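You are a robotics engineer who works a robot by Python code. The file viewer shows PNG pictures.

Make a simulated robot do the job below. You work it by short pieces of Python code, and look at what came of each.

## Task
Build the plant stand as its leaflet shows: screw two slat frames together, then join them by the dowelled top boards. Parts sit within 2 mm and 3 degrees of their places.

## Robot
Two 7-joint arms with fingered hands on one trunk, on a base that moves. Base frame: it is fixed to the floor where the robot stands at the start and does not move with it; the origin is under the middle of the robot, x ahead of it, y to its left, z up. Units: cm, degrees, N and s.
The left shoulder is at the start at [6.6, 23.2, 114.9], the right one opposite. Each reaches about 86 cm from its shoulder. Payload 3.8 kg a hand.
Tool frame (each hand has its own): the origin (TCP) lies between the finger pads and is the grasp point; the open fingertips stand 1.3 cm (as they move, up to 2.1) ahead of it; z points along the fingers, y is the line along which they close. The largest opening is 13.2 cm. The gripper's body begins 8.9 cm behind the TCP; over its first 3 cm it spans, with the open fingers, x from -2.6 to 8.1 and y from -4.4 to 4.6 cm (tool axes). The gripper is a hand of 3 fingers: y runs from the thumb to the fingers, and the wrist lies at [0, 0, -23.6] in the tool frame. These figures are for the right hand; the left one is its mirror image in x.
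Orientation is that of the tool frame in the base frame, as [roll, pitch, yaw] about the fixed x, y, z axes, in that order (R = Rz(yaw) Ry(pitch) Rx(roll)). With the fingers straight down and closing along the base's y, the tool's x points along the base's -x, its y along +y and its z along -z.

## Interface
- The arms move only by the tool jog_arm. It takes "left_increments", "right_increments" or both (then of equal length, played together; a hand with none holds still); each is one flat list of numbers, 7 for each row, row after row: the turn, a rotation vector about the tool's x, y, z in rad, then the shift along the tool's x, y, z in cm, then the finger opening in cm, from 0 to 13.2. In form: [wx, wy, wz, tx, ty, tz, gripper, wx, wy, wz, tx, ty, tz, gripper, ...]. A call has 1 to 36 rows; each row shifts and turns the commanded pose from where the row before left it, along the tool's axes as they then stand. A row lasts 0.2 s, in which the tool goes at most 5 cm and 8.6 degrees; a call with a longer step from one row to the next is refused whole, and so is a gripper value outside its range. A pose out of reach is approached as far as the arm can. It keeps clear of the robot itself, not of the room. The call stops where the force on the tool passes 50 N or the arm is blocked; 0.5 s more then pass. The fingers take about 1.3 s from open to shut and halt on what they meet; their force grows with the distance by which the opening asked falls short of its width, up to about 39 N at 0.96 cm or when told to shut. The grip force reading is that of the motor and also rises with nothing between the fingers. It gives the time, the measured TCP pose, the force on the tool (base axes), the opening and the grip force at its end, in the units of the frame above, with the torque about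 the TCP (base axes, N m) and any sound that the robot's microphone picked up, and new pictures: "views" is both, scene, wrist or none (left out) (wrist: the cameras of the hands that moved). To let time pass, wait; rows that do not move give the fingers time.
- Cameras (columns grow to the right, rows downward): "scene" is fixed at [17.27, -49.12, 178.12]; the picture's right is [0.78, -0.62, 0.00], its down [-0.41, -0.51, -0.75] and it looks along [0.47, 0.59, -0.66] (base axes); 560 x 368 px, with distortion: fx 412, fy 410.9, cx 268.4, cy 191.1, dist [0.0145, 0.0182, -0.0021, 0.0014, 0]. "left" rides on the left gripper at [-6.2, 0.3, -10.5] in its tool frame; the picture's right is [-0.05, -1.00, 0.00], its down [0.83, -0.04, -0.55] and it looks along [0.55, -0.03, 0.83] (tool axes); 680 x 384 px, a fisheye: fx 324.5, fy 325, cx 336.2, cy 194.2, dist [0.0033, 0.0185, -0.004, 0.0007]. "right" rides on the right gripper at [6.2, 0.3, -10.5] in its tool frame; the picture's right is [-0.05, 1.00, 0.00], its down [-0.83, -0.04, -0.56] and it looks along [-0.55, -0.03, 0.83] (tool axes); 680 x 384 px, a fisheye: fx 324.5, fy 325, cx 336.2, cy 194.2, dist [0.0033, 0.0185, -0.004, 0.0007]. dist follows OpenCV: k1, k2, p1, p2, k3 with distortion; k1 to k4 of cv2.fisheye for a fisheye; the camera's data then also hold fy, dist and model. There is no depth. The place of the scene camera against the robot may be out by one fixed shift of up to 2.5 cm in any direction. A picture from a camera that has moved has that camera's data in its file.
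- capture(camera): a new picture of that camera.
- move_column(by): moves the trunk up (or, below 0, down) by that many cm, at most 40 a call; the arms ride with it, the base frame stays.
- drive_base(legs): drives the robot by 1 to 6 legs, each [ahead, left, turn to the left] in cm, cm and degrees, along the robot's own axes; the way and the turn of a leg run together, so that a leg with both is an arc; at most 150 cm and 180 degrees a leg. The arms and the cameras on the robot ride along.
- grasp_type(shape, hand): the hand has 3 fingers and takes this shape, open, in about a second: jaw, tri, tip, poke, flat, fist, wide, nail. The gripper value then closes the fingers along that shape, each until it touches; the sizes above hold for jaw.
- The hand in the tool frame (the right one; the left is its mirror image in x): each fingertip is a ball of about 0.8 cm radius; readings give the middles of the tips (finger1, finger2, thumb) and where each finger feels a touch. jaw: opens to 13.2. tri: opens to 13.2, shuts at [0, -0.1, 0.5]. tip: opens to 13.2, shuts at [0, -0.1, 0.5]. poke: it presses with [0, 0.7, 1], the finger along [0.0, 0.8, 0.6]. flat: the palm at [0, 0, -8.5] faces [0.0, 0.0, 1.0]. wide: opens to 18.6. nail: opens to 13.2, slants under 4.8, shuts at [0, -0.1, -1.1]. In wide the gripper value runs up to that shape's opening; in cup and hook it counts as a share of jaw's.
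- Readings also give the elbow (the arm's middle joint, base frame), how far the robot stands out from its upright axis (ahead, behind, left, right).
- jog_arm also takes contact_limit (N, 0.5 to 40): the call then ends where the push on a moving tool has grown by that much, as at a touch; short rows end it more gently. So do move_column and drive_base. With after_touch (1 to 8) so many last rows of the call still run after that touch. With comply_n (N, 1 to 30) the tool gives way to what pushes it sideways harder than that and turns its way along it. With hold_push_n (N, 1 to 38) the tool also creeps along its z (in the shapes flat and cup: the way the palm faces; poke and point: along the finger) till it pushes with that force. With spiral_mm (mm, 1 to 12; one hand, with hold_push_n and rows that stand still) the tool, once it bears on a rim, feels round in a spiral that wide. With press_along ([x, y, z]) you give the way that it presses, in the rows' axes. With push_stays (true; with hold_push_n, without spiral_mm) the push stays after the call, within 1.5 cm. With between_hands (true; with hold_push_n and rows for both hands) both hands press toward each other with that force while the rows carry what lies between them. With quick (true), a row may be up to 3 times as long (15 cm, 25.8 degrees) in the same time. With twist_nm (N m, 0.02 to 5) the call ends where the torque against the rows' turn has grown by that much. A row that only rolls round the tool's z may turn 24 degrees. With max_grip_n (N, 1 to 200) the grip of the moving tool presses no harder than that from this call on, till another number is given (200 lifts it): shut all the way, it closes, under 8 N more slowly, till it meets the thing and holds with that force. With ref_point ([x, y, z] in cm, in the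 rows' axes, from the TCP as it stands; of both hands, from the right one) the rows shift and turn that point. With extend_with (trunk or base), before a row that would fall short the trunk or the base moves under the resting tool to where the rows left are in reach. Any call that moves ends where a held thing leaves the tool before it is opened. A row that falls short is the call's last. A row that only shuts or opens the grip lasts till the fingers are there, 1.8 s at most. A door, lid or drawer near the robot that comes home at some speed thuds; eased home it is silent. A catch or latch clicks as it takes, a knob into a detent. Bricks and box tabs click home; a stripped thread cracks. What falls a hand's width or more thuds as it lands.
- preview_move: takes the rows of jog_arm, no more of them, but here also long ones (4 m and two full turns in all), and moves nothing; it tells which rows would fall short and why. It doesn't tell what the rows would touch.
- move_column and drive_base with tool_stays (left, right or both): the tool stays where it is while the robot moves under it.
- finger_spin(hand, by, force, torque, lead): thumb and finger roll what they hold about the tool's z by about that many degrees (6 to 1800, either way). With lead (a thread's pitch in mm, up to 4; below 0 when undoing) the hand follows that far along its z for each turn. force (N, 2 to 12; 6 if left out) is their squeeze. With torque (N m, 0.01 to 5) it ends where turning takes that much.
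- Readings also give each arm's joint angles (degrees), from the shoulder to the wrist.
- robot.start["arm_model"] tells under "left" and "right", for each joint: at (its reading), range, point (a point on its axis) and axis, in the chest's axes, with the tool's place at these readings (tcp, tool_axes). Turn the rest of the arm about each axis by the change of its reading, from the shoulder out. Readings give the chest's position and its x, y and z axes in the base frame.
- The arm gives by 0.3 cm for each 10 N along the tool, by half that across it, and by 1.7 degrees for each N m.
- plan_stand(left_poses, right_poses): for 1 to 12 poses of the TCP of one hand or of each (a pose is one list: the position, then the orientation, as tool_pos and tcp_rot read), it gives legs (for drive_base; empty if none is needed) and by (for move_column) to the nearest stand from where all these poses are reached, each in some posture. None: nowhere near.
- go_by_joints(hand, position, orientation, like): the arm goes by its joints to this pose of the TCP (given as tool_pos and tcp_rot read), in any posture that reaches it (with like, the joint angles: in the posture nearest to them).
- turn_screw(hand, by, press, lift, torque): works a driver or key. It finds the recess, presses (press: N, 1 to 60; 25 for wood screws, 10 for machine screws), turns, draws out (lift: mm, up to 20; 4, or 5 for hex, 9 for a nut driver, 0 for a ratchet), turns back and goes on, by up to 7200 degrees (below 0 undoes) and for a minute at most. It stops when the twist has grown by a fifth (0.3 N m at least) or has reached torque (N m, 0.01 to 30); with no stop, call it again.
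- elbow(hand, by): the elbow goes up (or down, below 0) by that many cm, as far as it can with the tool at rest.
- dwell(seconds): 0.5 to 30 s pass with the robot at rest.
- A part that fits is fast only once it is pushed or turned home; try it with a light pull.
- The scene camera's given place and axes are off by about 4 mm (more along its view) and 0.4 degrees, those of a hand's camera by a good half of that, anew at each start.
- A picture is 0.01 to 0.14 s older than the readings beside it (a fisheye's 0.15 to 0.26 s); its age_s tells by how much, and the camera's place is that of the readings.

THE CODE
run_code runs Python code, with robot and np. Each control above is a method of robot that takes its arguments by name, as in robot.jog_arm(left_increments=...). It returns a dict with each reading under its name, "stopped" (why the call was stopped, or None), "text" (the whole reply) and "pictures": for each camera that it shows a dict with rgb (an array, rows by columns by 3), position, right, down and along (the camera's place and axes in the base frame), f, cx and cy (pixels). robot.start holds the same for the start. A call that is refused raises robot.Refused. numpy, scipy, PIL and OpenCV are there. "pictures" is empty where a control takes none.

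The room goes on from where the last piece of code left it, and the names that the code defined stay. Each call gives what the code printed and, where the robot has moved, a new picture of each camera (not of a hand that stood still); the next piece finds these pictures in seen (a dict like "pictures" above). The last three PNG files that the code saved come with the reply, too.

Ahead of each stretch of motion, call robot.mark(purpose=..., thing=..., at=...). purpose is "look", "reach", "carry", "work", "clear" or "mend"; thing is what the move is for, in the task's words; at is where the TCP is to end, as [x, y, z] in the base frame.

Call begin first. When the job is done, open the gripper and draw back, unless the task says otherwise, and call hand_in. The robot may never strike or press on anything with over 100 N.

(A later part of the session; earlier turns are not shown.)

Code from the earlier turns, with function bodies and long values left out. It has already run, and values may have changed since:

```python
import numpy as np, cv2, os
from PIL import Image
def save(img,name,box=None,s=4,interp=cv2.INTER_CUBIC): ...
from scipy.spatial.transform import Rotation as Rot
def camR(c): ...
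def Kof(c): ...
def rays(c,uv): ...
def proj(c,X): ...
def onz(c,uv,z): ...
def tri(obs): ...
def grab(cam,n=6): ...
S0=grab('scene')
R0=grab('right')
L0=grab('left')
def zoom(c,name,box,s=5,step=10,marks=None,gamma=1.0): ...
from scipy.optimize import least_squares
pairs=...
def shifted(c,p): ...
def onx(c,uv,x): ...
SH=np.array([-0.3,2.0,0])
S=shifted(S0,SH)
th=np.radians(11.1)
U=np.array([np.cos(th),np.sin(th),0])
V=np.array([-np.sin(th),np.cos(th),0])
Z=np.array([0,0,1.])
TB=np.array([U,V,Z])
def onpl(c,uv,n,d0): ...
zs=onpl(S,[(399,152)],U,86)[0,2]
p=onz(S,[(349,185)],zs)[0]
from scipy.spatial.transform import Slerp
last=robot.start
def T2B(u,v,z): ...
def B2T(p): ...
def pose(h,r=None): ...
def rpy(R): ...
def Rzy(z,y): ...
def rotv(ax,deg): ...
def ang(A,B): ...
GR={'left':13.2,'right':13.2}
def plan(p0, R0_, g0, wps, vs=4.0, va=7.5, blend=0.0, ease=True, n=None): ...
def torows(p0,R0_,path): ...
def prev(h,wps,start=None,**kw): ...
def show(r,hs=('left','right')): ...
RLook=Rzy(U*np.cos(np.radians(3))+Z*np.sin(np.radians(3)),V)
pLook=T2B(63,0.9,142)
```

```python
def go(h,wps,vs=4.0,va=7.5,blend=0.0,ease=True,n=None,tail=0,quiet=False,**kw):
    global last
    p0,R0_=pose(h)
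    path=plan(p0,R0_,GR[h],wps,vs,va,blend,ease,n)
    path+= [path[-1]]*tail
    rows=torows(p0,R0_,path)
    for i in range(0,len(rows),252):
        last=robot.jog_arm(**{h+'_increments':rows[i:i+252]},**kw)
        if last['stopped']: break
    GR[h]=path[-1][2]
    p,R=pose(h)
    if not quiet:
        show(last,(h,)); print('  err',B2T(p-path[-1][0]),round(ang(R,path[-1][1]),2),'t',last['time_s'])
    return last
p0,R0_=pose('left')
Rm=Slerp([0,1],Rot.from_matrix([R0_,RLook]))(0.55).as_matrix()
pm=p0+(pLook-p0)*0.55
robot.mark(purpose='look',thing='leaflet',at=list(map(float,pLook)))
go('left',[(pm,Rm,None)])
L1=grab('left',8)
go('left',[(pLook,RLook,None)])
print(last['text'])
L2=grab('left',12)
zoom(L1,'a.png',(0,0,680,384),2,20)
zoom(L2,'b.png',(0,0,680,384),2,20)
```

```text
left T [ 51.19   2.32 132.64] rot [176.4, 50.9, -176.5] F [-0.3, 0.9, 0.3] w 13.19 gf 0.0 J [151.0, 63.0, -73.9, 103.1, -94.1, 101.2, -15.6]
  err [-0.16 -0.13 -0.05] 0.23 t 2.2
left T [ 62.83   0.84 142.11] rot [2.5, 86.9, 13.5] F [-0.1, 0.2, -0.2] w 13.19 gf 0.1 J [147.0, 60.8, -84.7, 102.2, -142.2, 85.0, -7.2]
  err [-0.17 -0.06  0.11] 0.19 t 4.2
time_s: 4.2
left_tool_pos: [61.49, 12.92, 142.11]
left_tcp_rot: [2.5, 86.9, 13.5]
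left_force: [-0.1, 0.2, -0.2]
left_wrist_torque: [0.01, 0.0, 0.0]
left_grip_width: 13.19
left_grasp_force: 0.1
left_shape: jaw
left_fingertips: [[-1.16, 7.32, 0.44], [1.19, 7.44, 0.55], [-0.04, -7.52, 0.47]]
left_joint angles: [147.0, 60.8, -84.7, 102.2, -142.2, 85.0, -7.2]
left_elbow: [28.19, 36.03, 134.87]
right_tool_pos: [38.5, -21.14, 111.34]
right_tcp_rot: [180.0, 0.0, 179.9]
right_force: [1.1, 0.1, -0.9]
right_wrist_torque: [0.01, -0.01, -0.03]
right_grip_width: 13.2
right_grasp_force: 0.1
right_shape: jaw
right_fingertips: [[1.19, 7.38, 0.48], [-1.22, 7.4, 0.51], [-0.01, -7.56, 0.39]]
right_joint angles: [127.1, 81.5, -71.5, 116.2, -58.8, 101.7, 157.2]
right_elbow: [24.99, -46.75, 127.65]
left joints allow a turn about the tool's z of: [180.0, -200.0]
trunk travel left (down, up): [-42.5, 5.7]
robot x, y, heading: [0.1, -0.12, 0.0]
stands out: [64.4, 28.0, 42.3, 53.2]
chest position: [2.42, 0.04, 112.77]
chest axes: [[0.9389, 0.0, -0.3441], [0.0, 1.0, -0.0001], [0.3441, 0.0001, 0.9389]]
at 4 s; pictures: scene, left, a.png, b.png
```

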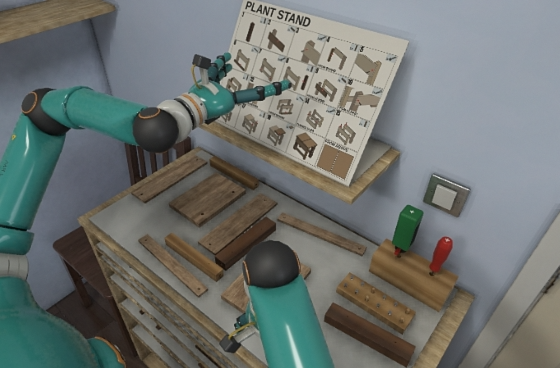

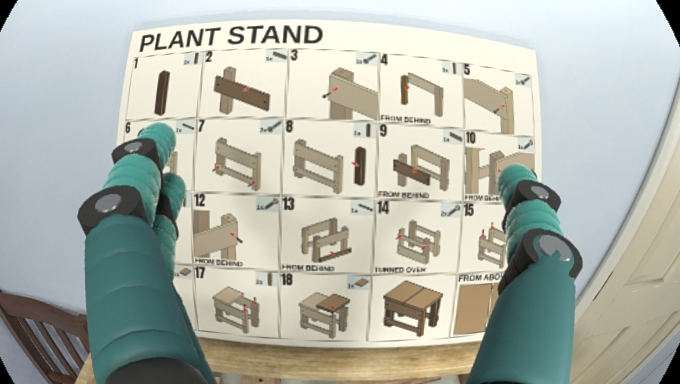

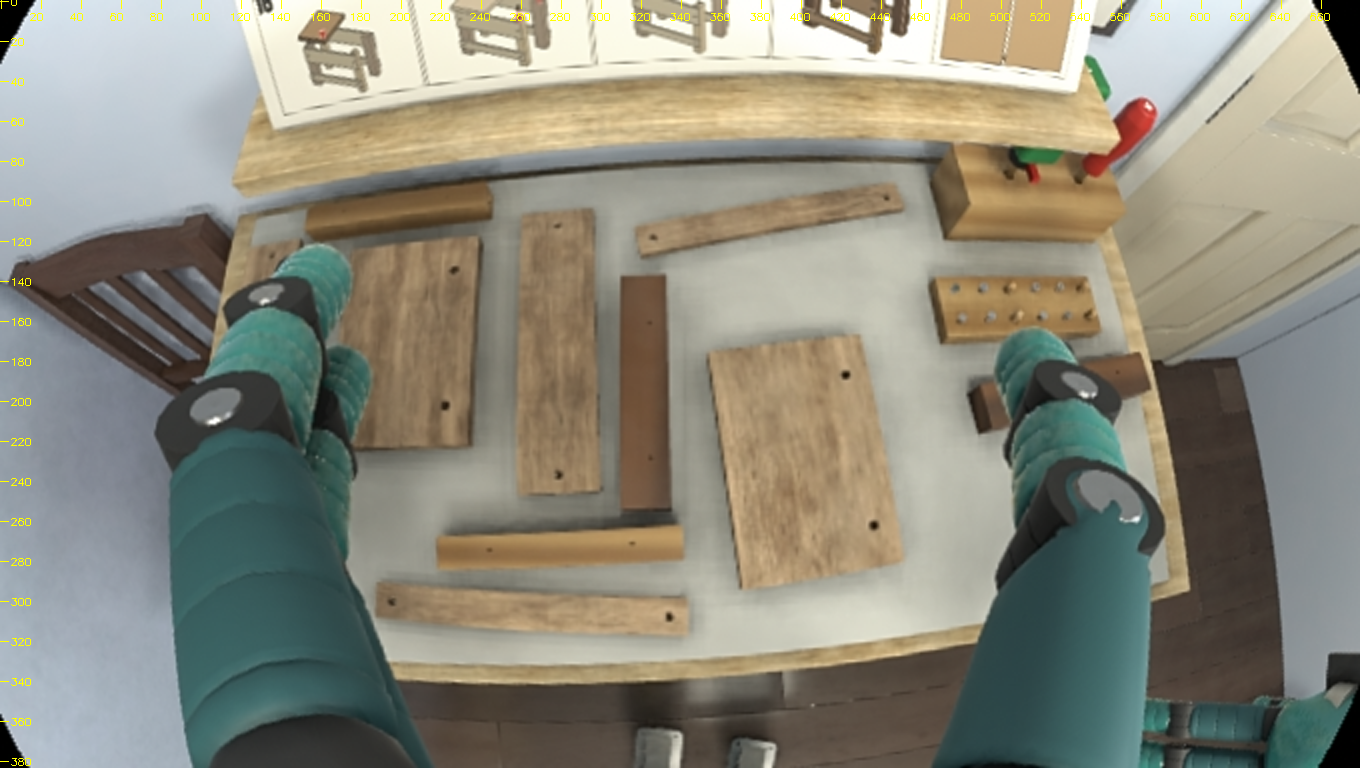

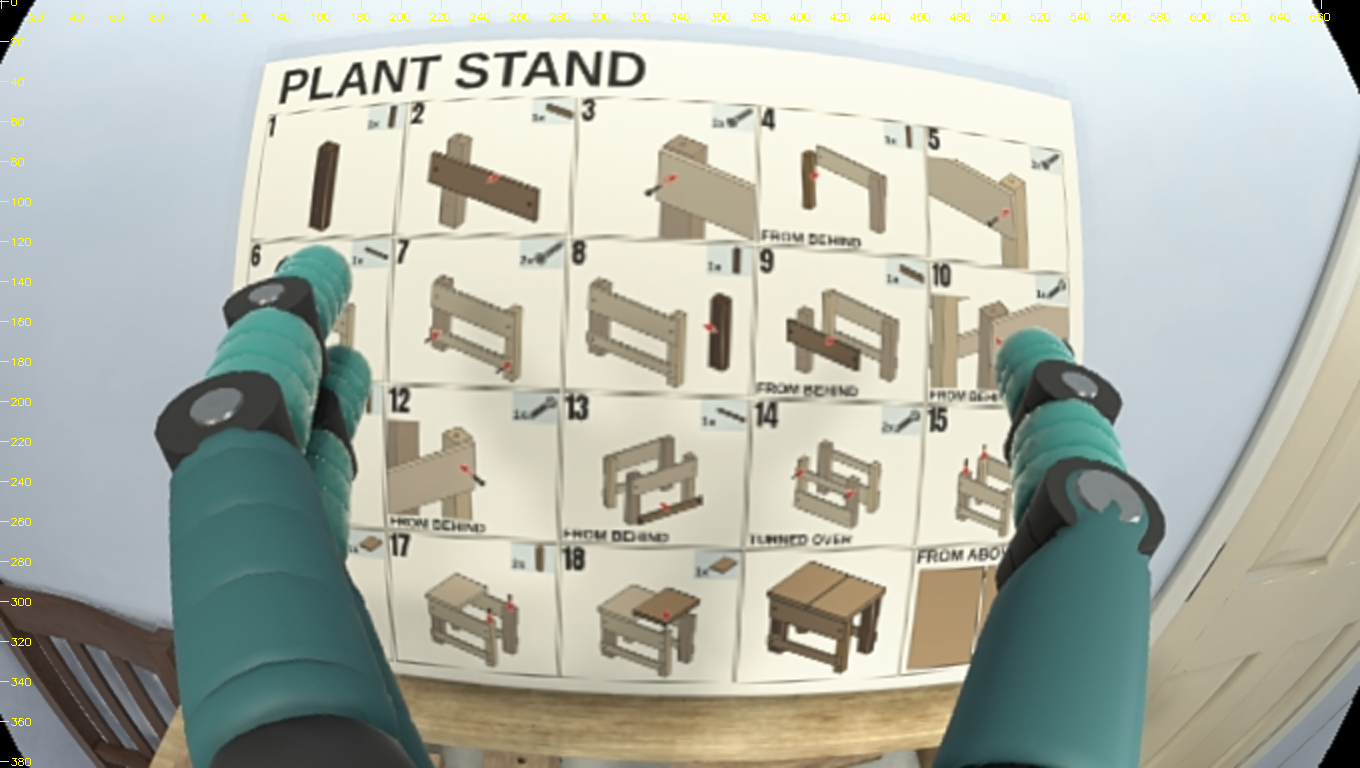

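```python
L2=grab('left',30)
def sharp(c,amt=1.0,sig=1.0):
    c=dict(c); a=c['rgb'].astype(float); b=cv2.GaussianBlur(a,(0,0),sig); c['rgb']=np.clip(a+amt*(a-b),0,255).astype(np.uint8); return c
Ls=sharp(L2,0.8)
zoom(Ls,'a.png',(120,45,385,200),6,20)
zoom(Ls,'b.png',(280,45,545,205),6,20)
zoom(Ls,'c.png',(185,190,505,345),5,20)
```

```text
at 4 s; pictures: a.png, b.png, c.png
```

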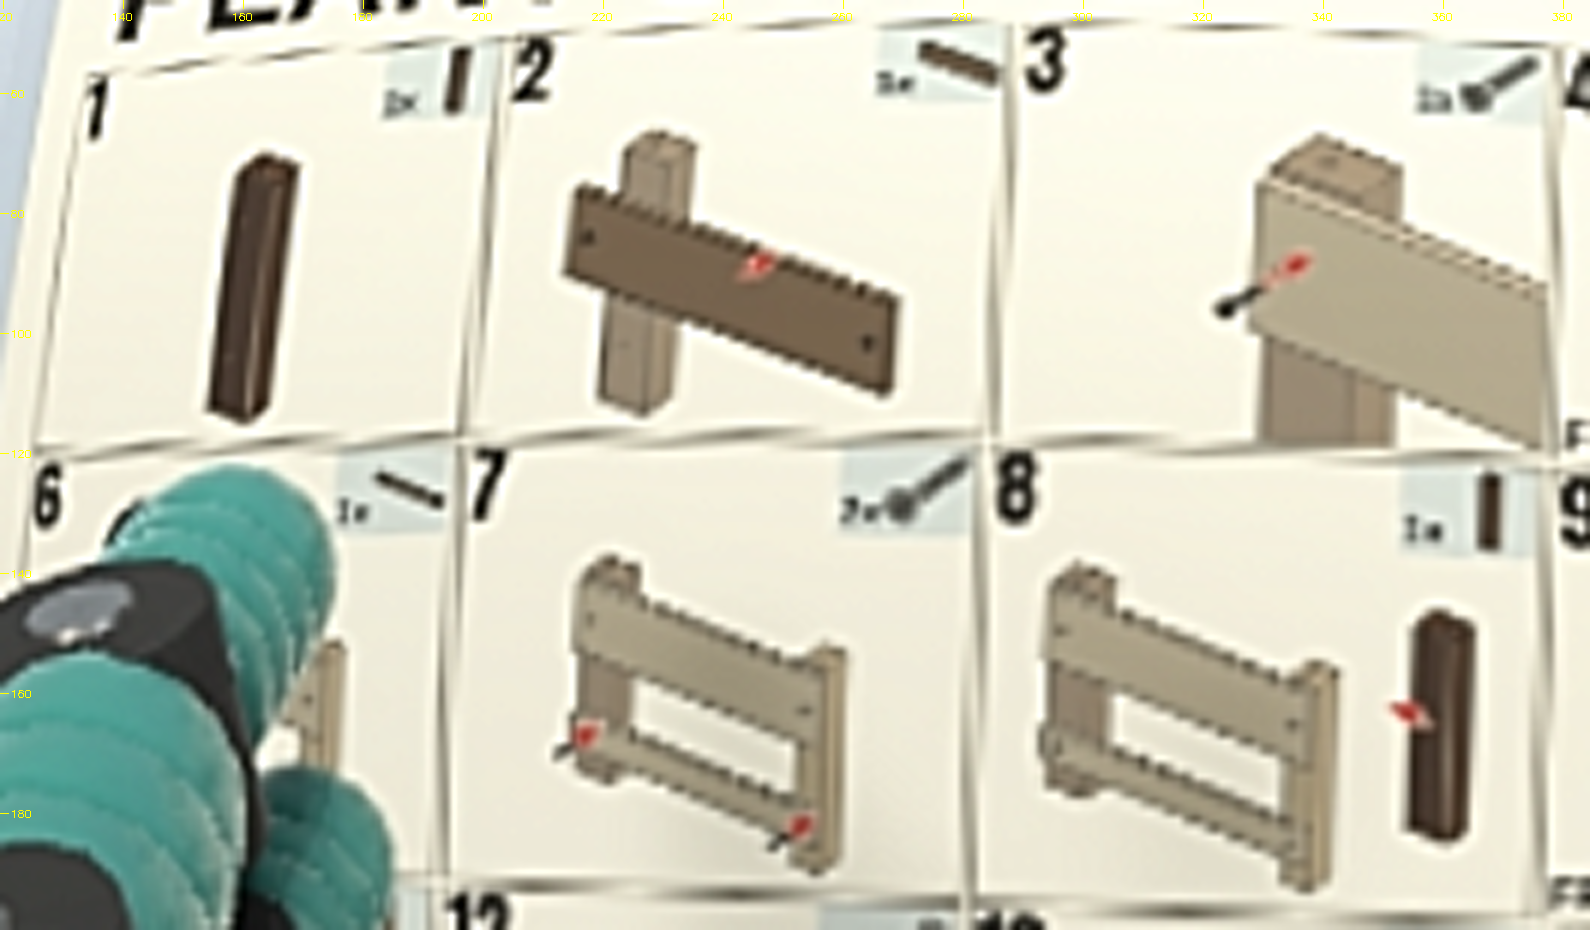

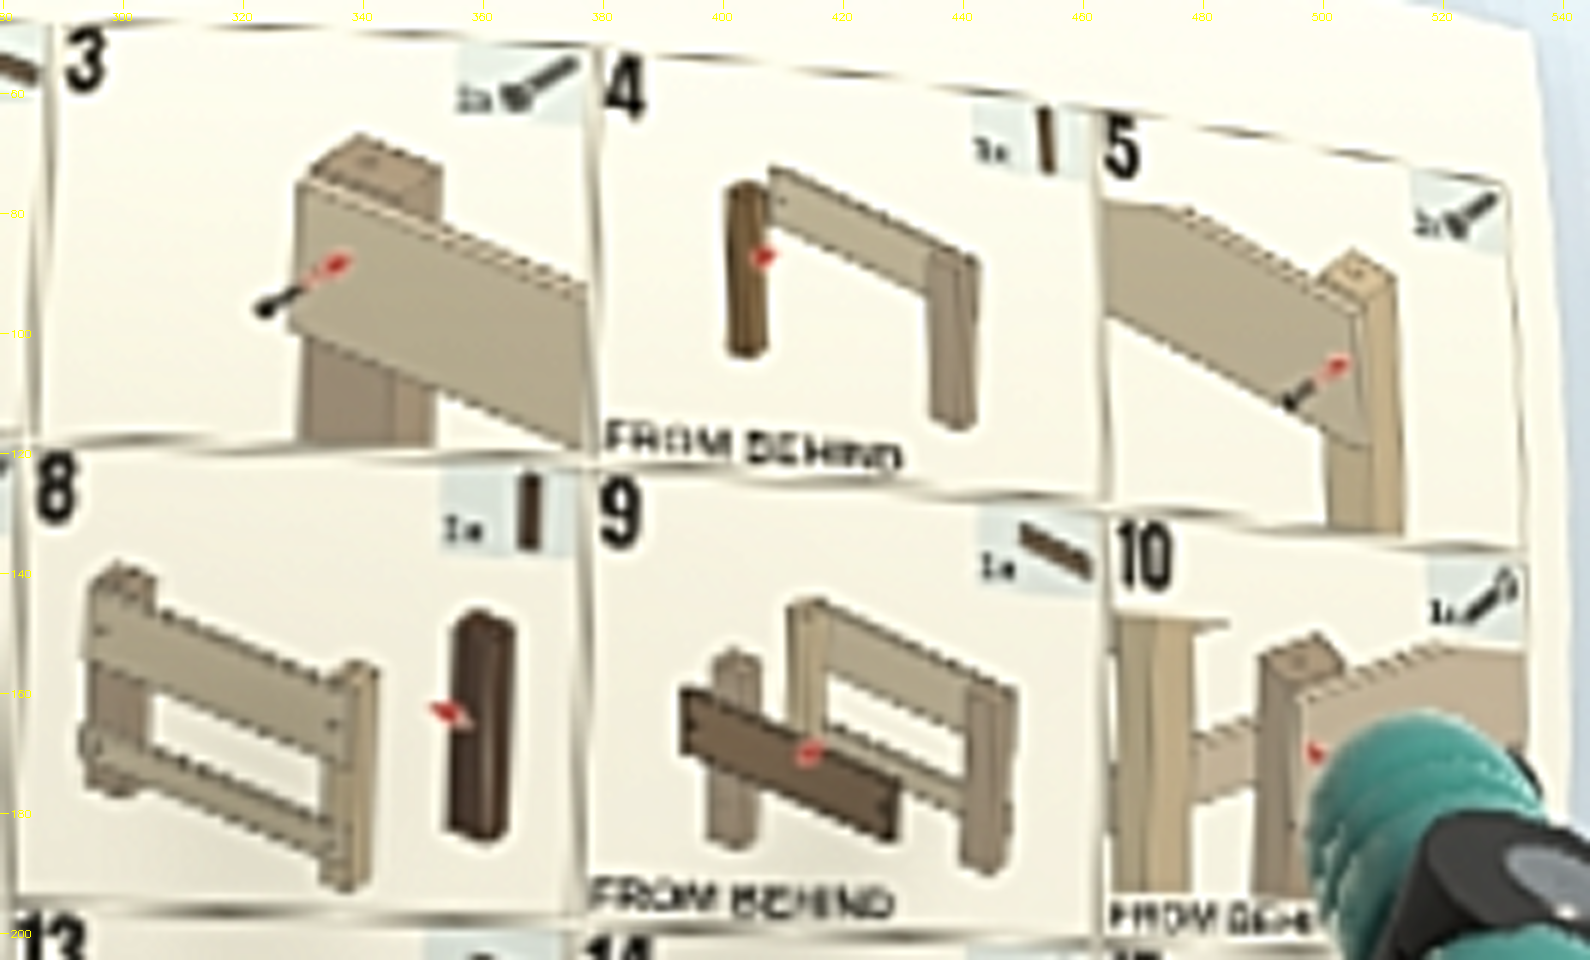

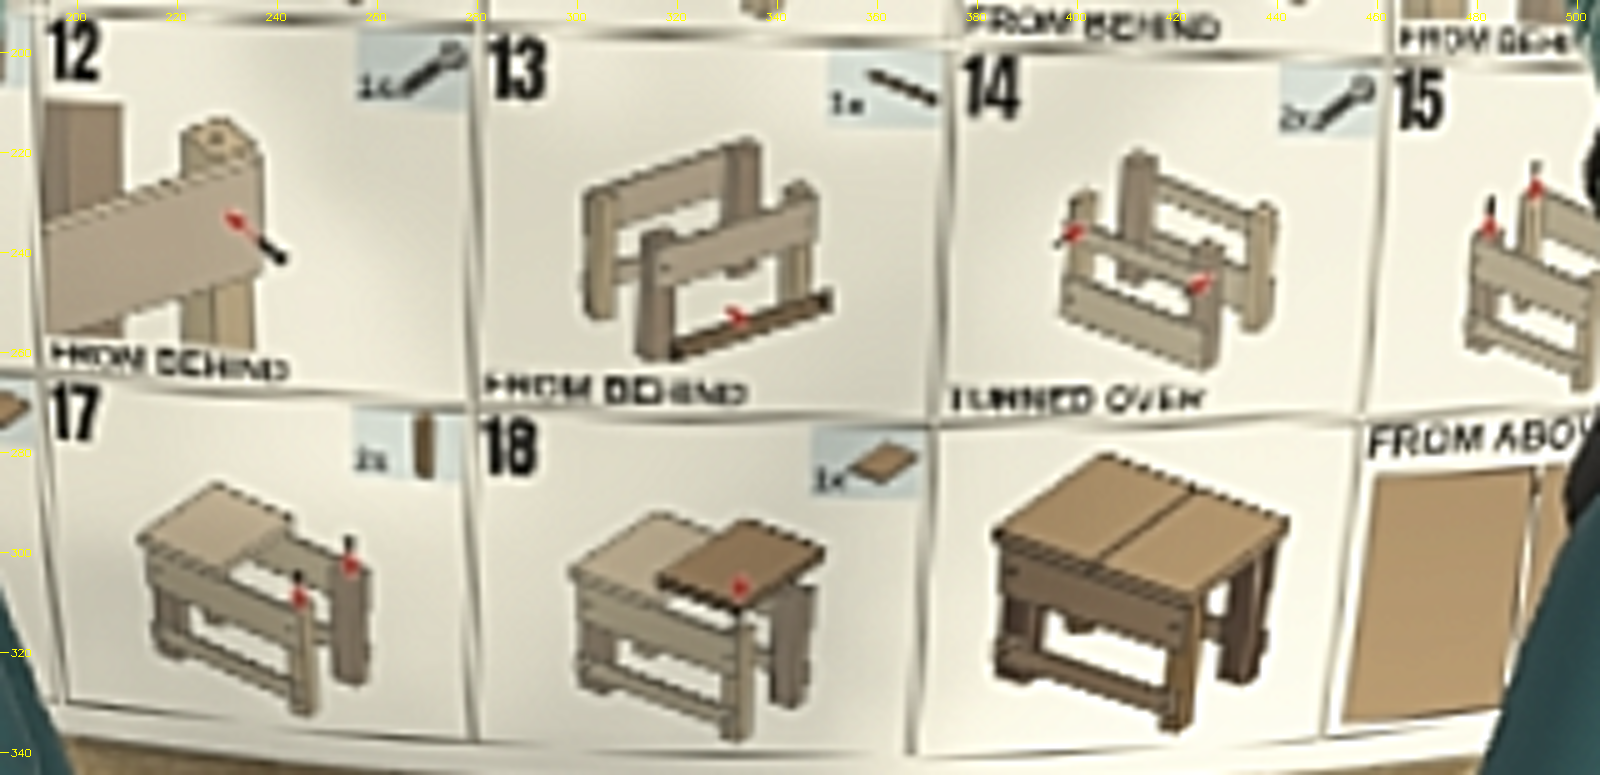

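```python
S1=shifted(grab('scene',10),SH)
def ortho(c,name,box,z,s=15,step=5,marks=None,gamma=1.0,ret=False):
    # top view in table frame: picture right = -v, up = +u
    u0,u1,v0,v1=box
    W=int((v1-v0)*s);H=int((u1-u0)*s)
    vv=v1-(np.arange(W)+.5)/s; uu=u1-(np.arange(H)+.5)/s
    Vg,Ug=np.meshgrid(vv,uu)
    X=Ug[...,None]*U+Vg[...,None]*V+z*Z
    uv=proj(c,X.reshape(-1,3)).reshape(H,W,2).astype(np.float32)
    img=cv2.remap(c['rgb'],uv[...,0],uv[...,1],cv2.INTER_CUBIC)
    if gamma!=1: img=(255*(img/255.)**gamma).astype(np.uint8)
    raw=img.copy()
    for v in np.arange(np.ceil(v0/step)*step,v1,step):
        x=int((v1-v)*s); cv2.line(img,(x,0),(x,10),(255,0,0),1); cv2.putText(img,'%g'%v,(x-10,24),0,0.45,(255,0,0),1)
    for u in np.arange(np.ceil(u0/step)*step,u1,step):
        y=int((u1-u)*s); cv2.line(img,(0,y),(10,y),(255,0,0),1); cv2.putText(img,'%g'%u,(12,y+4),0,0.45,(255,0,0),1)
    if marks is not None:
        for m in marks:
            cv2.drawMarker(img,(int((v1-m[1])*s),int((u1-m[0])*s)),(255,0,255),cv2.MARKER_CROSS,11,1)
    if name: Image.fromarray(img).save(name)
    if ret: return raw
ortho(L1,'a.png',(35,88,-52,52),91.8)
ortho(S1,'b.png',(35,88,-52,52),91.8)
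zoom(S1,'c.png',(120,140,370,320),6)
```

```text
at 4 s; pictures: a.png, b.png, c.png
```

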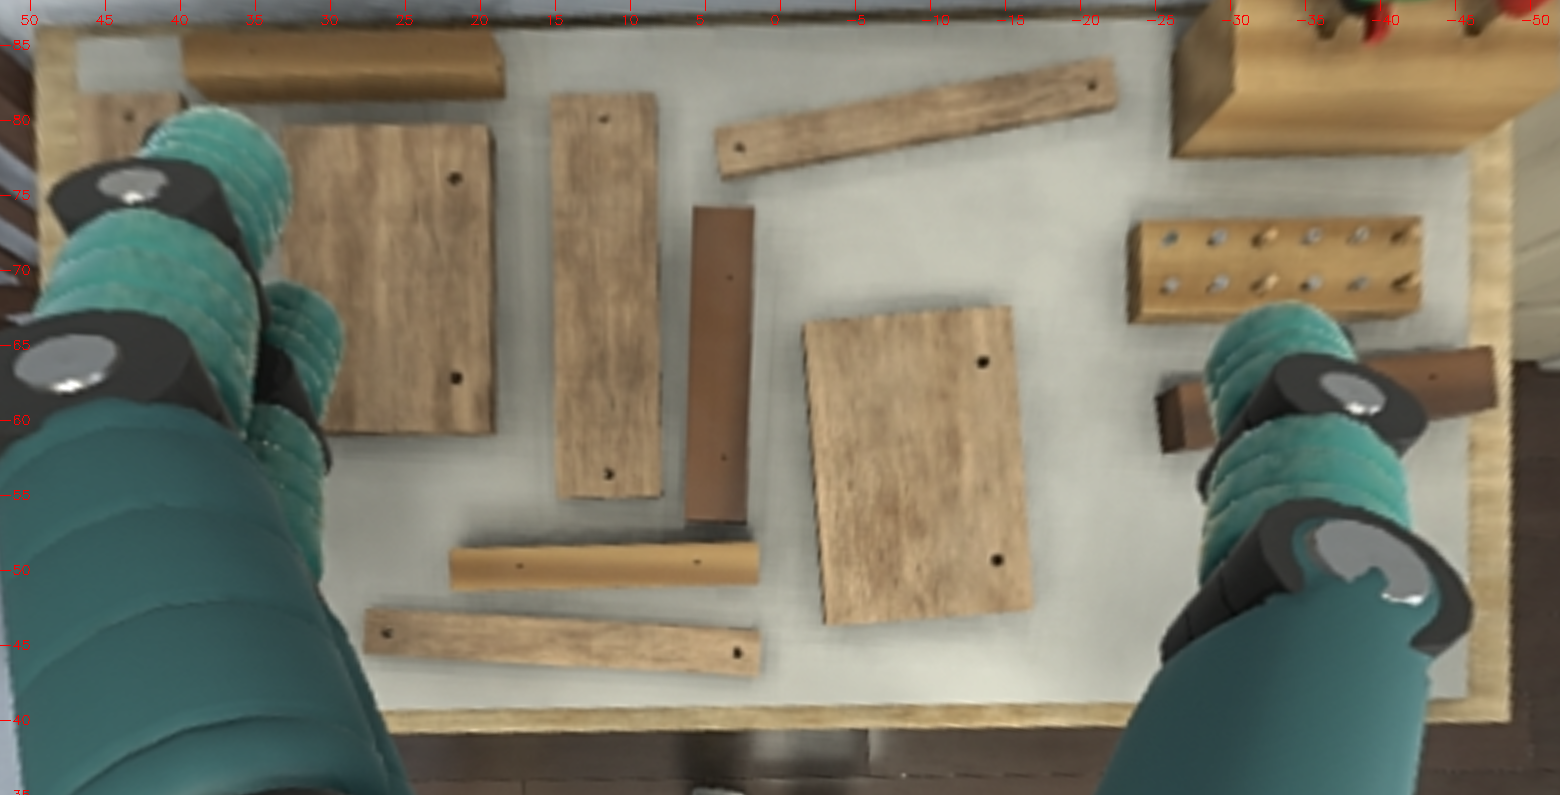

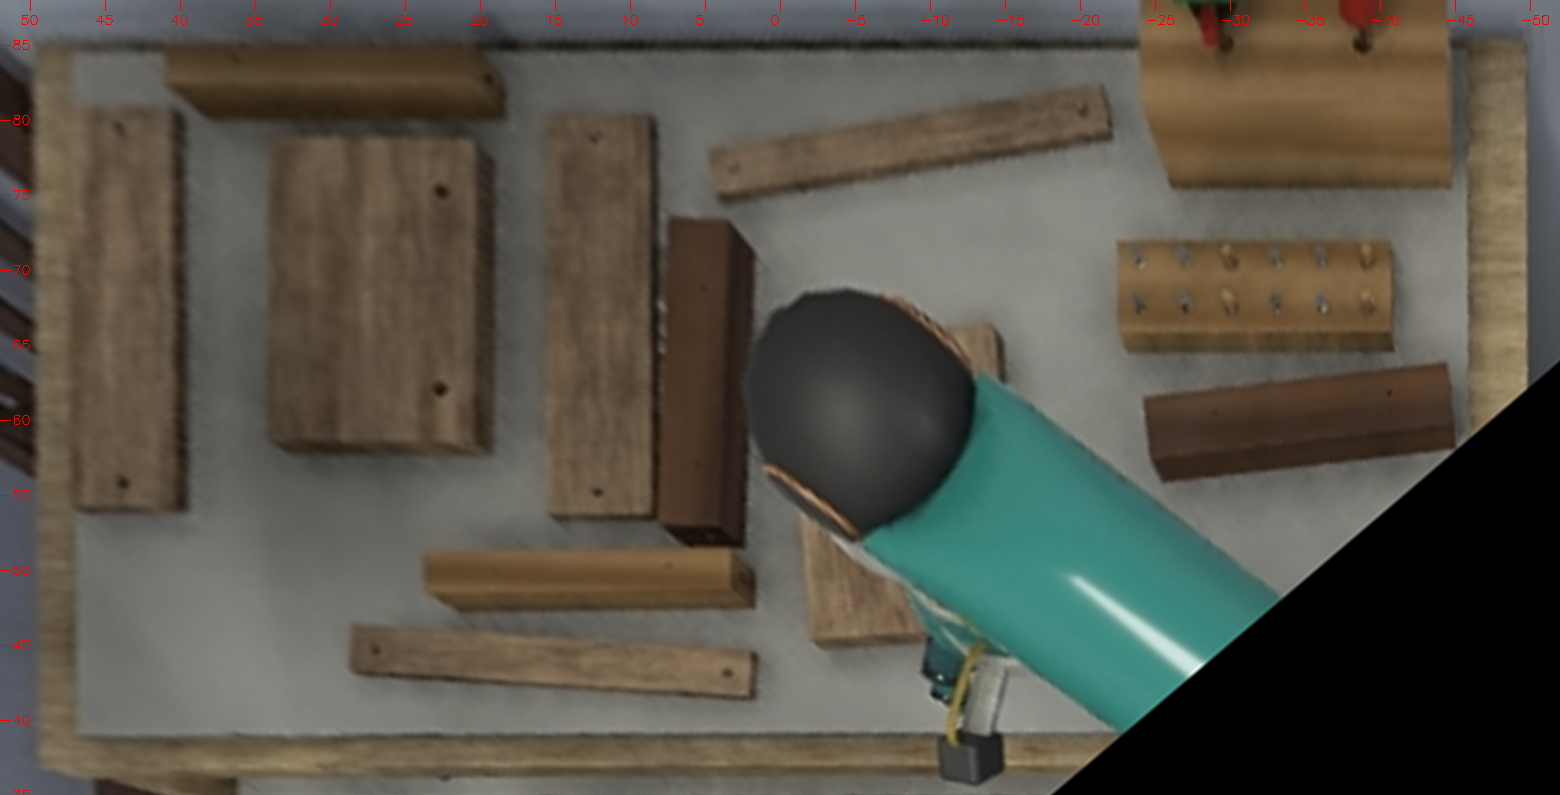

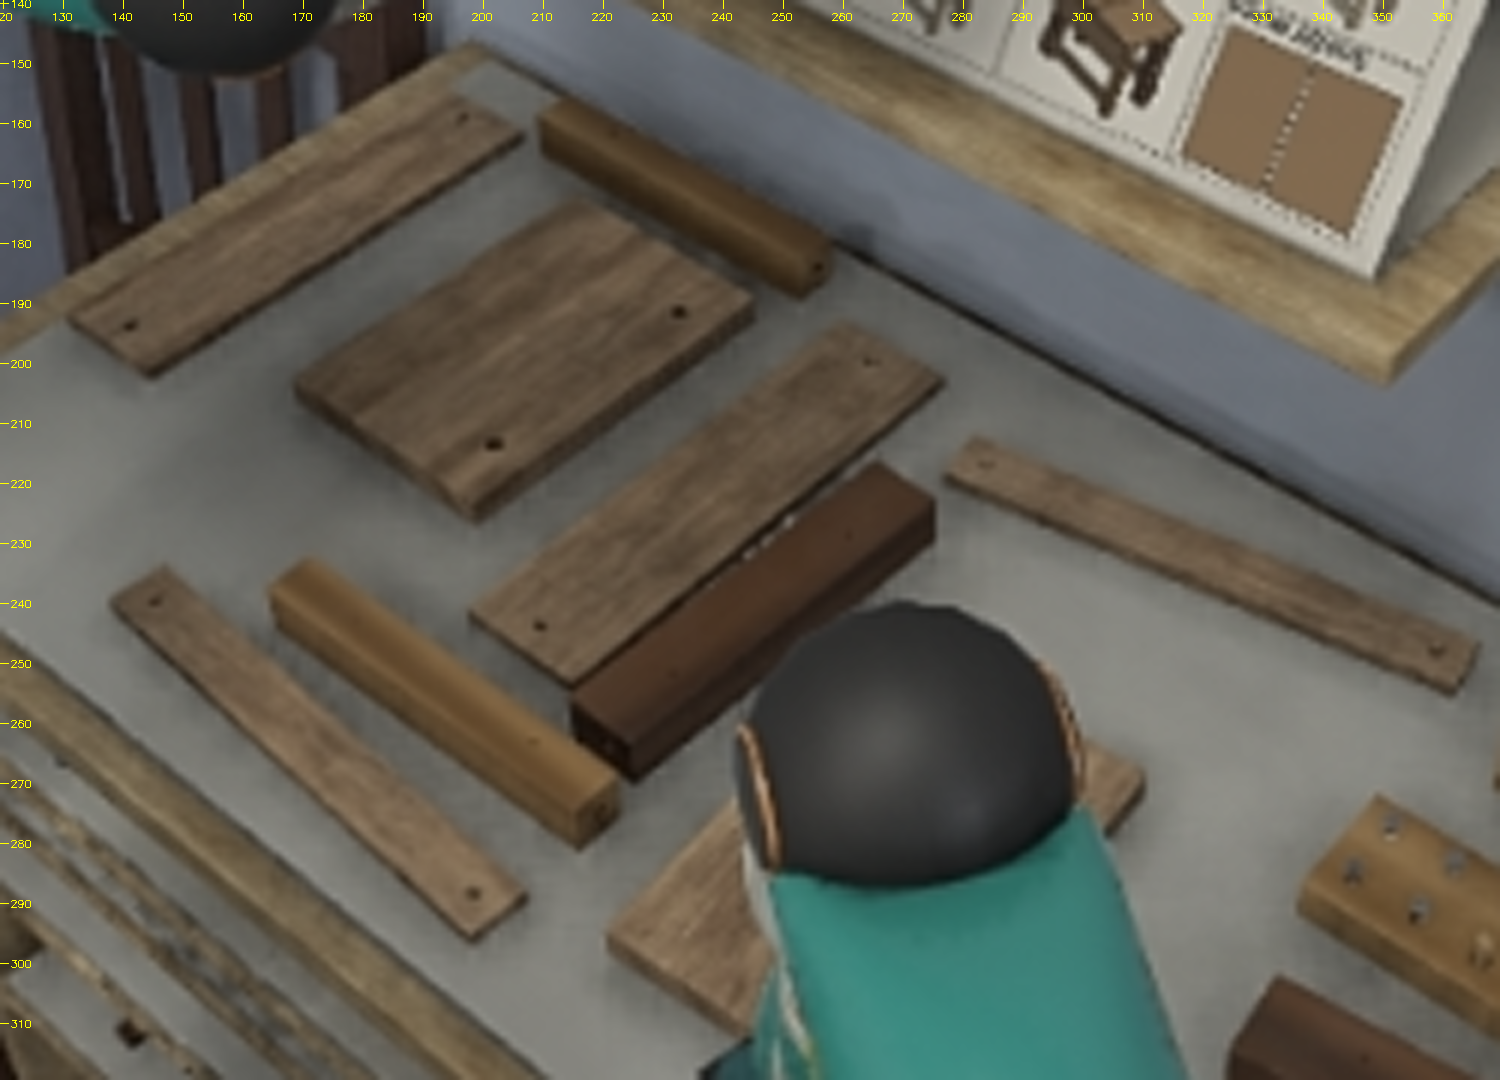

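```python
zoom(L1,'a.png',(140,80,350,325),5)
zoom(L1,'b.png',(300,80,470,305),6)
zoom(L1,'c.png',(455,20,600,225),7)
```

```text
at 4 s; pictures: a.png, b.png, c.png
```

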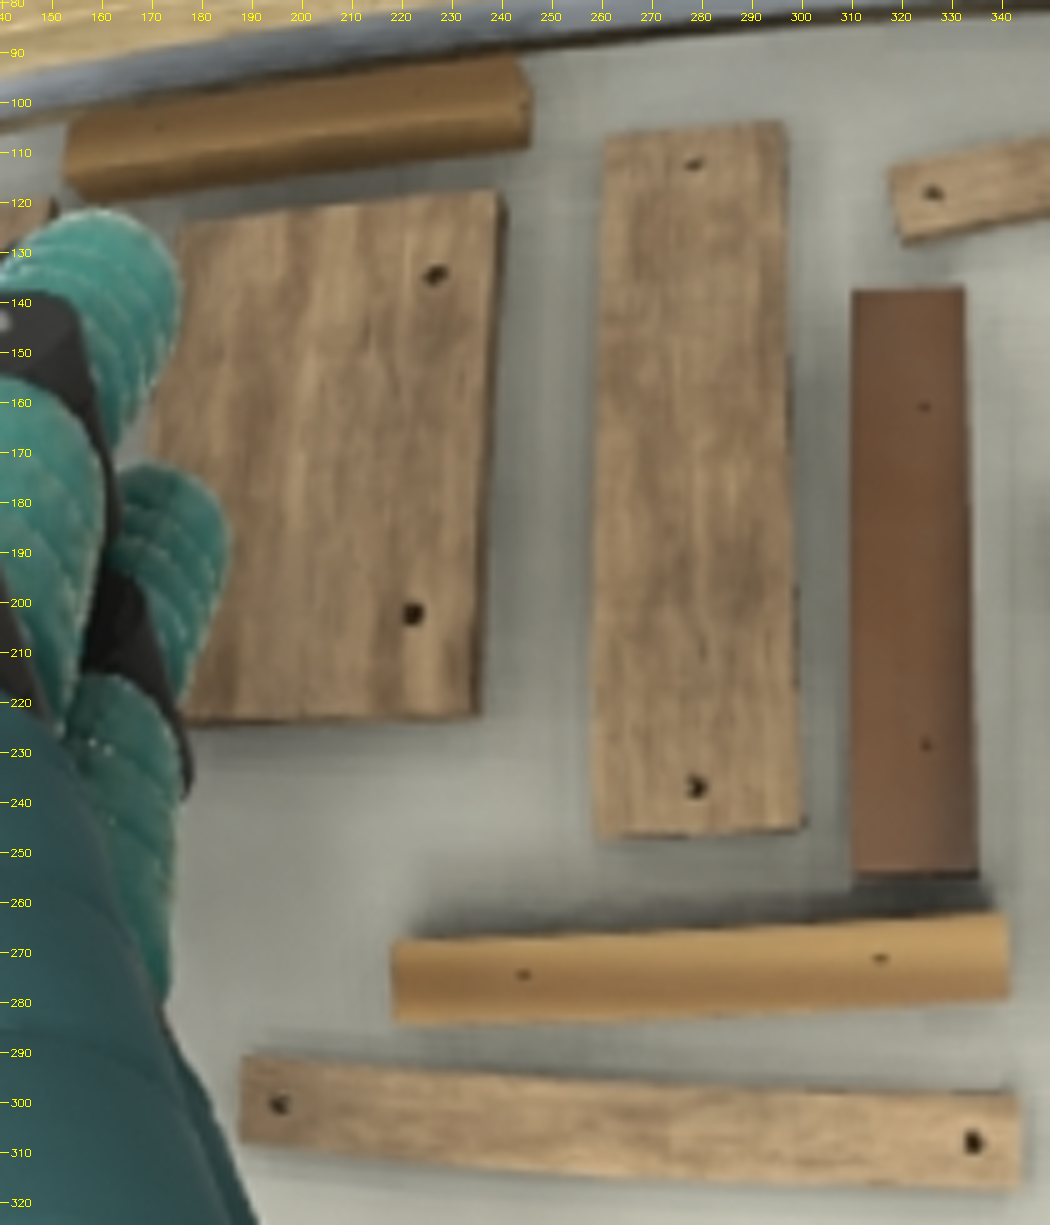

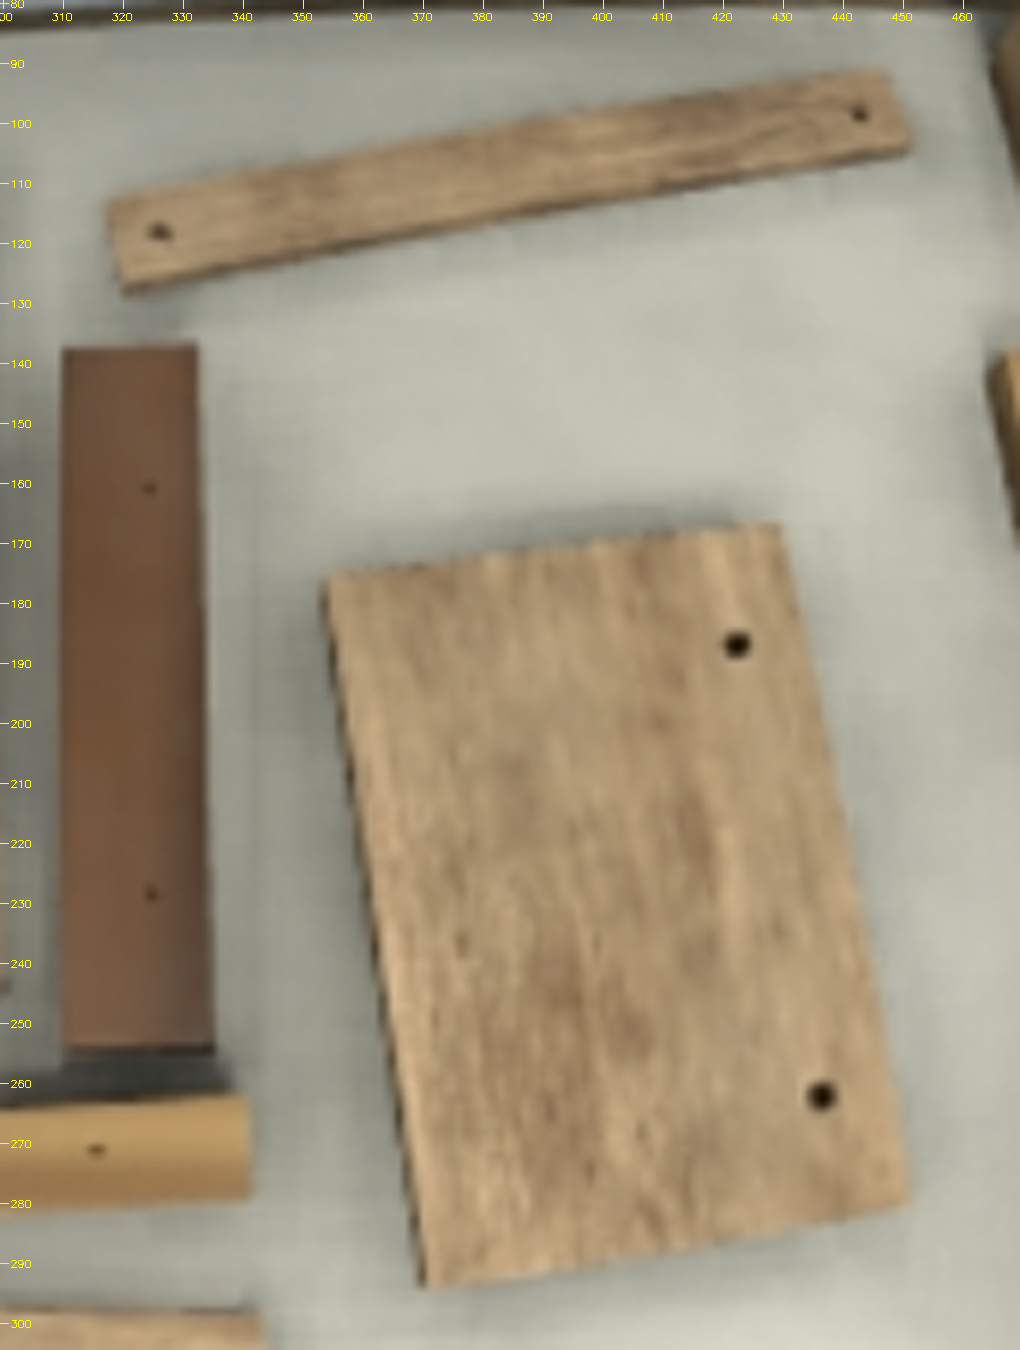

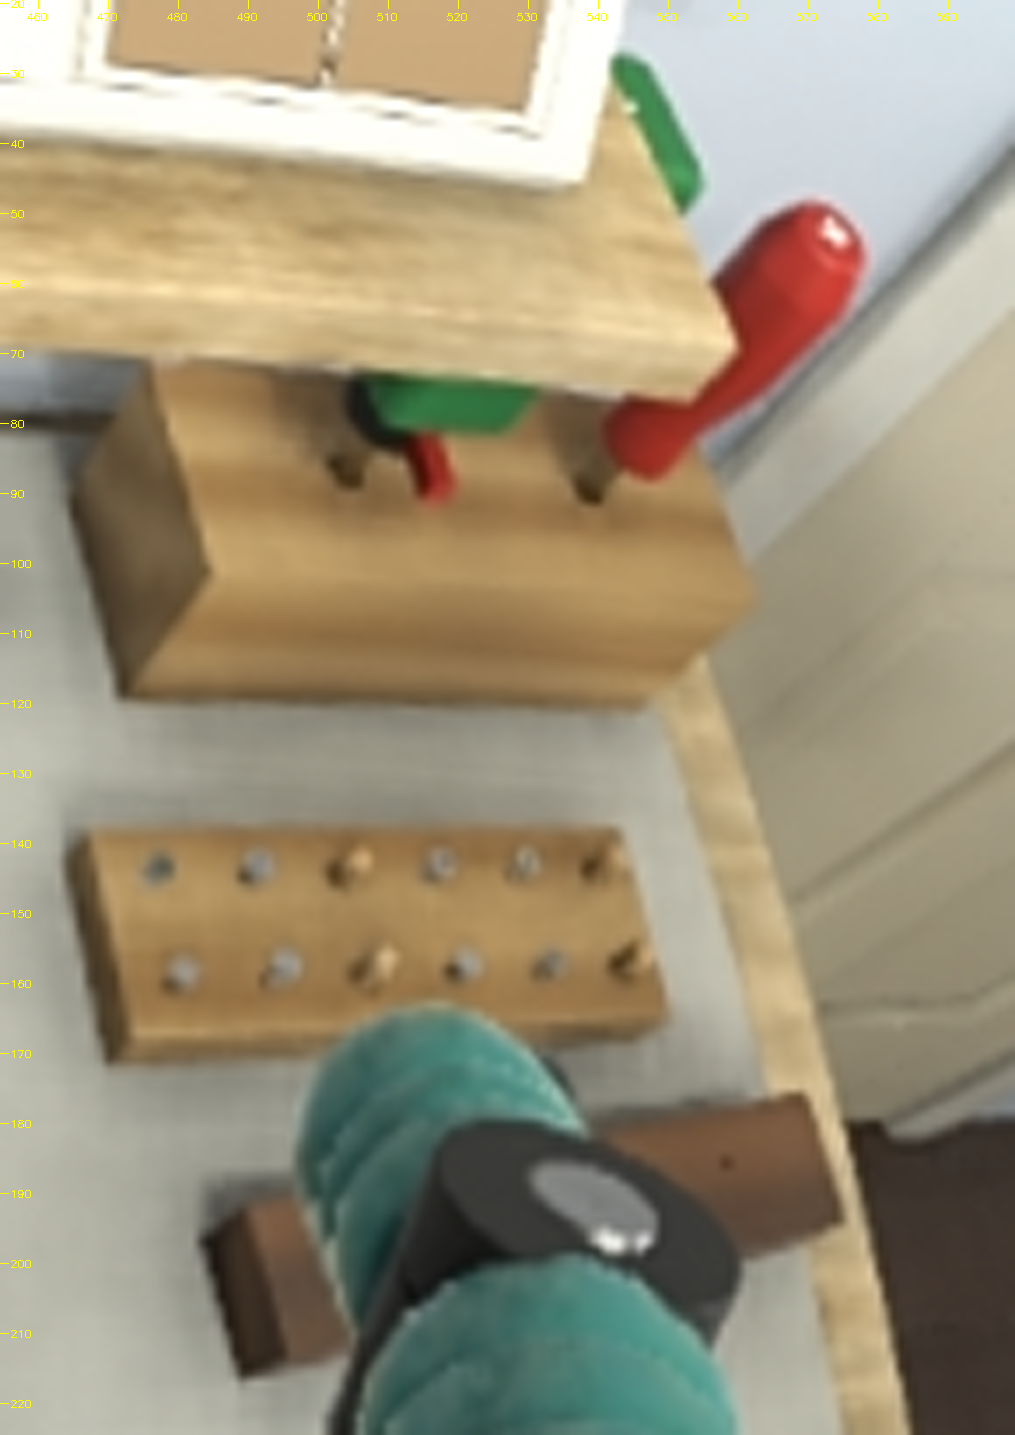

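```python
S1r=shifted(S1,-SH)
for c,k in((S0,'scene'),(S1r,'scene'),(R0,'right'),(L0,'left'),(L1,'left'),(L2,'left')): c['kind']=k
CAL={'scene':np.zeros(6),'left':np.zeros(6),'right':np.zeros(6)}
def cal(c,p=None):
    if c.get('caled'): c=c['raw']
    p=CAL[c['kind']] if p is None else p
    R=camR(c); d=dict(c); d['position']=c['position']+R@p[:3]
    R2=R@Rot.from_rotvec(np.radians(p[3:6])).as_matrix()
    d['right'],d['down'],d['along']=R2.T; d['caled']=True; d['raw']=c
    return d
def blob(c,uv,r=3.5,sign=-1):
    g=c['rgb'].astype(float).mean(2); u,v=uv
    for it in range(4):
        x0,y0=int(round(u)),int(round(v)); k=int(r+3)
        ys,xs=np.mgrid[max(0,y0-k):min(g.shape[0],y0+k+1),max(0,x0-k):min(g.shape[1],x0+k+1)]
        a=g[ys,xs]; d=np.hypot(xs-u,ys-v); bg=np.median(a[(d>r)&(d<r+2.5)])
        w=np.clip(sign*(a-bg),0,None)*(d<=r); w=np.clip(w-0.25*w.max(),0,None)
        u,v=(w*xs).sum()/w.sum(),(w*ys).sum()/w.sum()
    return np.array([u,v])
OBS={
'N1a':[(L1,(195.6,300.5)),(S1r,(145.3,239.4)),(L0,(155.7,30.3))],
'N1b':[(L1,(334.3,308)),(S1r,(198.4,288.4)),(R0,(608.3,109.5))],
'N2a':[(L1,(326,118.2)),(S1r,(283.6,216.7))],
'N2b':[(L1,(442.6,98.4)),(S1r,(359,247.8)),(R0,(444,331))],
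'W1a':[(L1,(279,237)),(S1r,(209.5,243.6)),(R0,(634.5,179))],
'W1b':[(L1,(278.5,112.3)),(S1r,(264.5,199.5))],
'B1a':[(L1,(222.2,202.2)),(S1r,(201.7,213.3)),(R0,(665.5,201.5))],
'B1b':[(L1,(226.6,134.4)),(S1r,(232.6,191.5)),(R0,(642.5,255.6))],
'B2b':[(L1,(422.3,186.8)),(R0,(494.7,257))],
'D1a':[(L1,(324.8,228.5)),(S1r,(231.6,251.8)),(R0,(605.5,201))],
'D1b':[(L1,(324.4,160.8)),(S1r,(261,228.6))],
'G1a':[(L1,(315.6,271.1)),(S1r,(208.4,263)),(R0,(624.5,156.8))],
'G1b':[(L1,(244.3,274.4)),(R0,(675,143.4))],
'D2a':[(L1,(558.3,185.5)),(S1r,(395.1,341.9)),(R0,(297,293.4))],
'D2b':[(S1r,(346.9,315.9)),(R0,(376.3,274.6))],
}
for k in OBS: OBS[k]=[(c,blob(c,uv,2.2 if k[0] in 'DG' else 3.2)) for c,uv in OBS[k]]
OBS['red']=[(L1,(573.5,52.5)),(S1r,(446.7,239.5))]
OBS['h1']=[(L1,(504,87)),(S1r,(398,256)),(R0,(387.6,369))]
OBS['h2']=[(L1,(538.7,89.3)),(S1r,(431,273.3)),(R0,(338.5,375))]
OBS['matc']=[(L0,(71,101.3)),(S1r,(88.5,218.5))]
OBS['shelfc']=[(L1,(559.8,69)),(S1r,(351.5,198))]
OBS['leafbr']=[(L1,(538,45.5)),(S1r,(348.5,186))]
OBS['leaftr']=[(L2,(535,50)),(S1r,(408.7,41))]
def BA(OBS,verbose=True,same=[]):
    names=list(OBS); X0=np.array([tri([(cal(c),uv) for c,uv in OBS[k]])[0] for k in names])
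    def f(x):
        cp={'scene':x[:6],'left':x[6:12],'right':x[12:18]}; X=x[18:].reshape(-1,3); r=[]; cc={}
        for k,Xk in zip(names,X):
            for c,uv in OBS[k]:
                if id(c) not in cc: cc[id(c)]=cal(c,cp[c['kind']])
                r+=list((proj(cc[id(c)],Xk)[0]-uv)/0.35)
        r+=list(x[:3]/1.5)+list(x[3:6]/0.3)
        for o in(6,12): r+=list(x[o:o+3]/0.17)+list(x[o+3:o+6]/0.17)
        for g in same:
            zz=np.array([X[names.index(k)][2] for k in g]); r+=list((zz-zz.mean())/0.05)
        return np.array(r)
    s=least_squares(f,np.r_[CAL['scene'],CAL['left'],CAL['right'],X0.ravel()],loss='soft_l1')
    x=s.x; CAL.update(scene=x[:6],left=x[6:12],right=x[12:18]); X=dict(zip(names,x[18:].reshape(-1,3)))
    if verbose:
        print(CAL)
        for k in names: print(k,B2T(X[k]),[list((proj(cal(c),X[k])[0]-uv).round(1)) for c,uv in OBS[k]])
    return X
np.set_printoptions(legacy='1.25')
PT=BA(OBS,same=[['N1a','N1b','N2a','N2b','W1a','W1b'],['B1a','B1b','B2b'],['D1a','D1b','D2a','D2b'],['G1a','G1b']])
for a in('N1','N2','W1','B1','D1','G1','D2'): print(a,np.linalg.norm(PT[a+'a']-PT[a+'b']))
```

```text
{'scene': array([ 0.39, -0.79,  1.29,  0.04, -0.85,  0.08]), 'left': array([-0.08, -0.11, -0.12, -1.16, -0.73,  0.24]), 'right': array([-0.06,  0.09,  0.01, -0.01, -0.11, -0.35])}
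N1a [44.75 27.5  91.22] [[0.4, 0.1], [-0.7, 0.2], [-0.3, -0.2]]
N1b [43.42  3.65 91.18] [[0.2, 0.1], [-0.4, 0.2], [0.2, 0.3]]
N2a [77.28  3.54 91.23] [[-0.2, -0.0], [0.2, 1.5]]
N2b [ 81.21 -19.94  91.21] [[0.3, -0.2], [-0.1, -0.3], [0.0, -0.3]]
W1a [55.53 12.34 91.22] [[-0.1, 0.0], [0.1, 0.3], [0.0, 0.1]]
W1b [79.21 12.63 91.22] [[-0.2, 0.1], [0.4, 0.2]]
B1a [61.83 22.39 92.07] [[-0.0, -0.2], [0.1, 0.2], [-0.0, -0.2]]
B1b [74.91 22.36 92.06] [[-0.1, 0.1], [-0.0, 0.0], [-0.1, 0.2]]
B2b [ 62.68 -12.53  92.05] [[0.0, 0.1], [0.0, 0.1]]
D1a [56.3   4.48 93.09] [[0.1, -0.1], [-3.0, -3.4], [-0.3, -0.1]]
D1b [67.9   4.11 93.08] [[0.0, -0.0], [-0.0, 0.0]]
G1a [49.46  6.25 93.27] [[-0.0, 0.2], [1.7, -1.8], [-0.0, -0.1]]
G1b [49.3  17.81 93.27] [[0.1, -0.2], [0.1, -0.2]]
D2a [ 61.3  -40.89  93.07] [[-0.1, 0.1], [-0.1, 0.0], [-0.1, 0.2]]
D2b [ 59.56 -29.53  93.08] [[-0.1, -0.2], [-0.1, -0.0]]
red [ 80.3  -39.85 109.74] [[-0.1, 0.3], [0.2, -0.4]]
h1 [ 80.34 -30.92  97.2 ] [[-0.0, 0.3], [0.2, -0.5], [0.0, -0.0]]
h2 [ 80.45 -39.49  97.17] [[-0.1, 0.3], [0.3, 0.0], [0.1, 0.1]]
matc [39.61 49.02 89.95] [[0.2, -0.1], [-0.2, -0.4]]
shelfc [ 66.67 -22.47 121.07] [[0.0, -0.2], [-0.2, 0.6]]
leafbr [ 69.2  -20.14 121.57] [[-0.0, 0.1], [0.1, -0.1]]
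leaftr [ 84.45 -20.05 147.21] [[-0.0, -0.2], [0.0, 1.2]]
N1 23.879999790447254
N2 23.807641989046456
W1 23.6901230802533
B1 13.076121027875166
D1 11.608700458939781
G1 11.55830727917061
D2 11.488871260562307
at 4 s; pictures: none, as the robot has not moved
```

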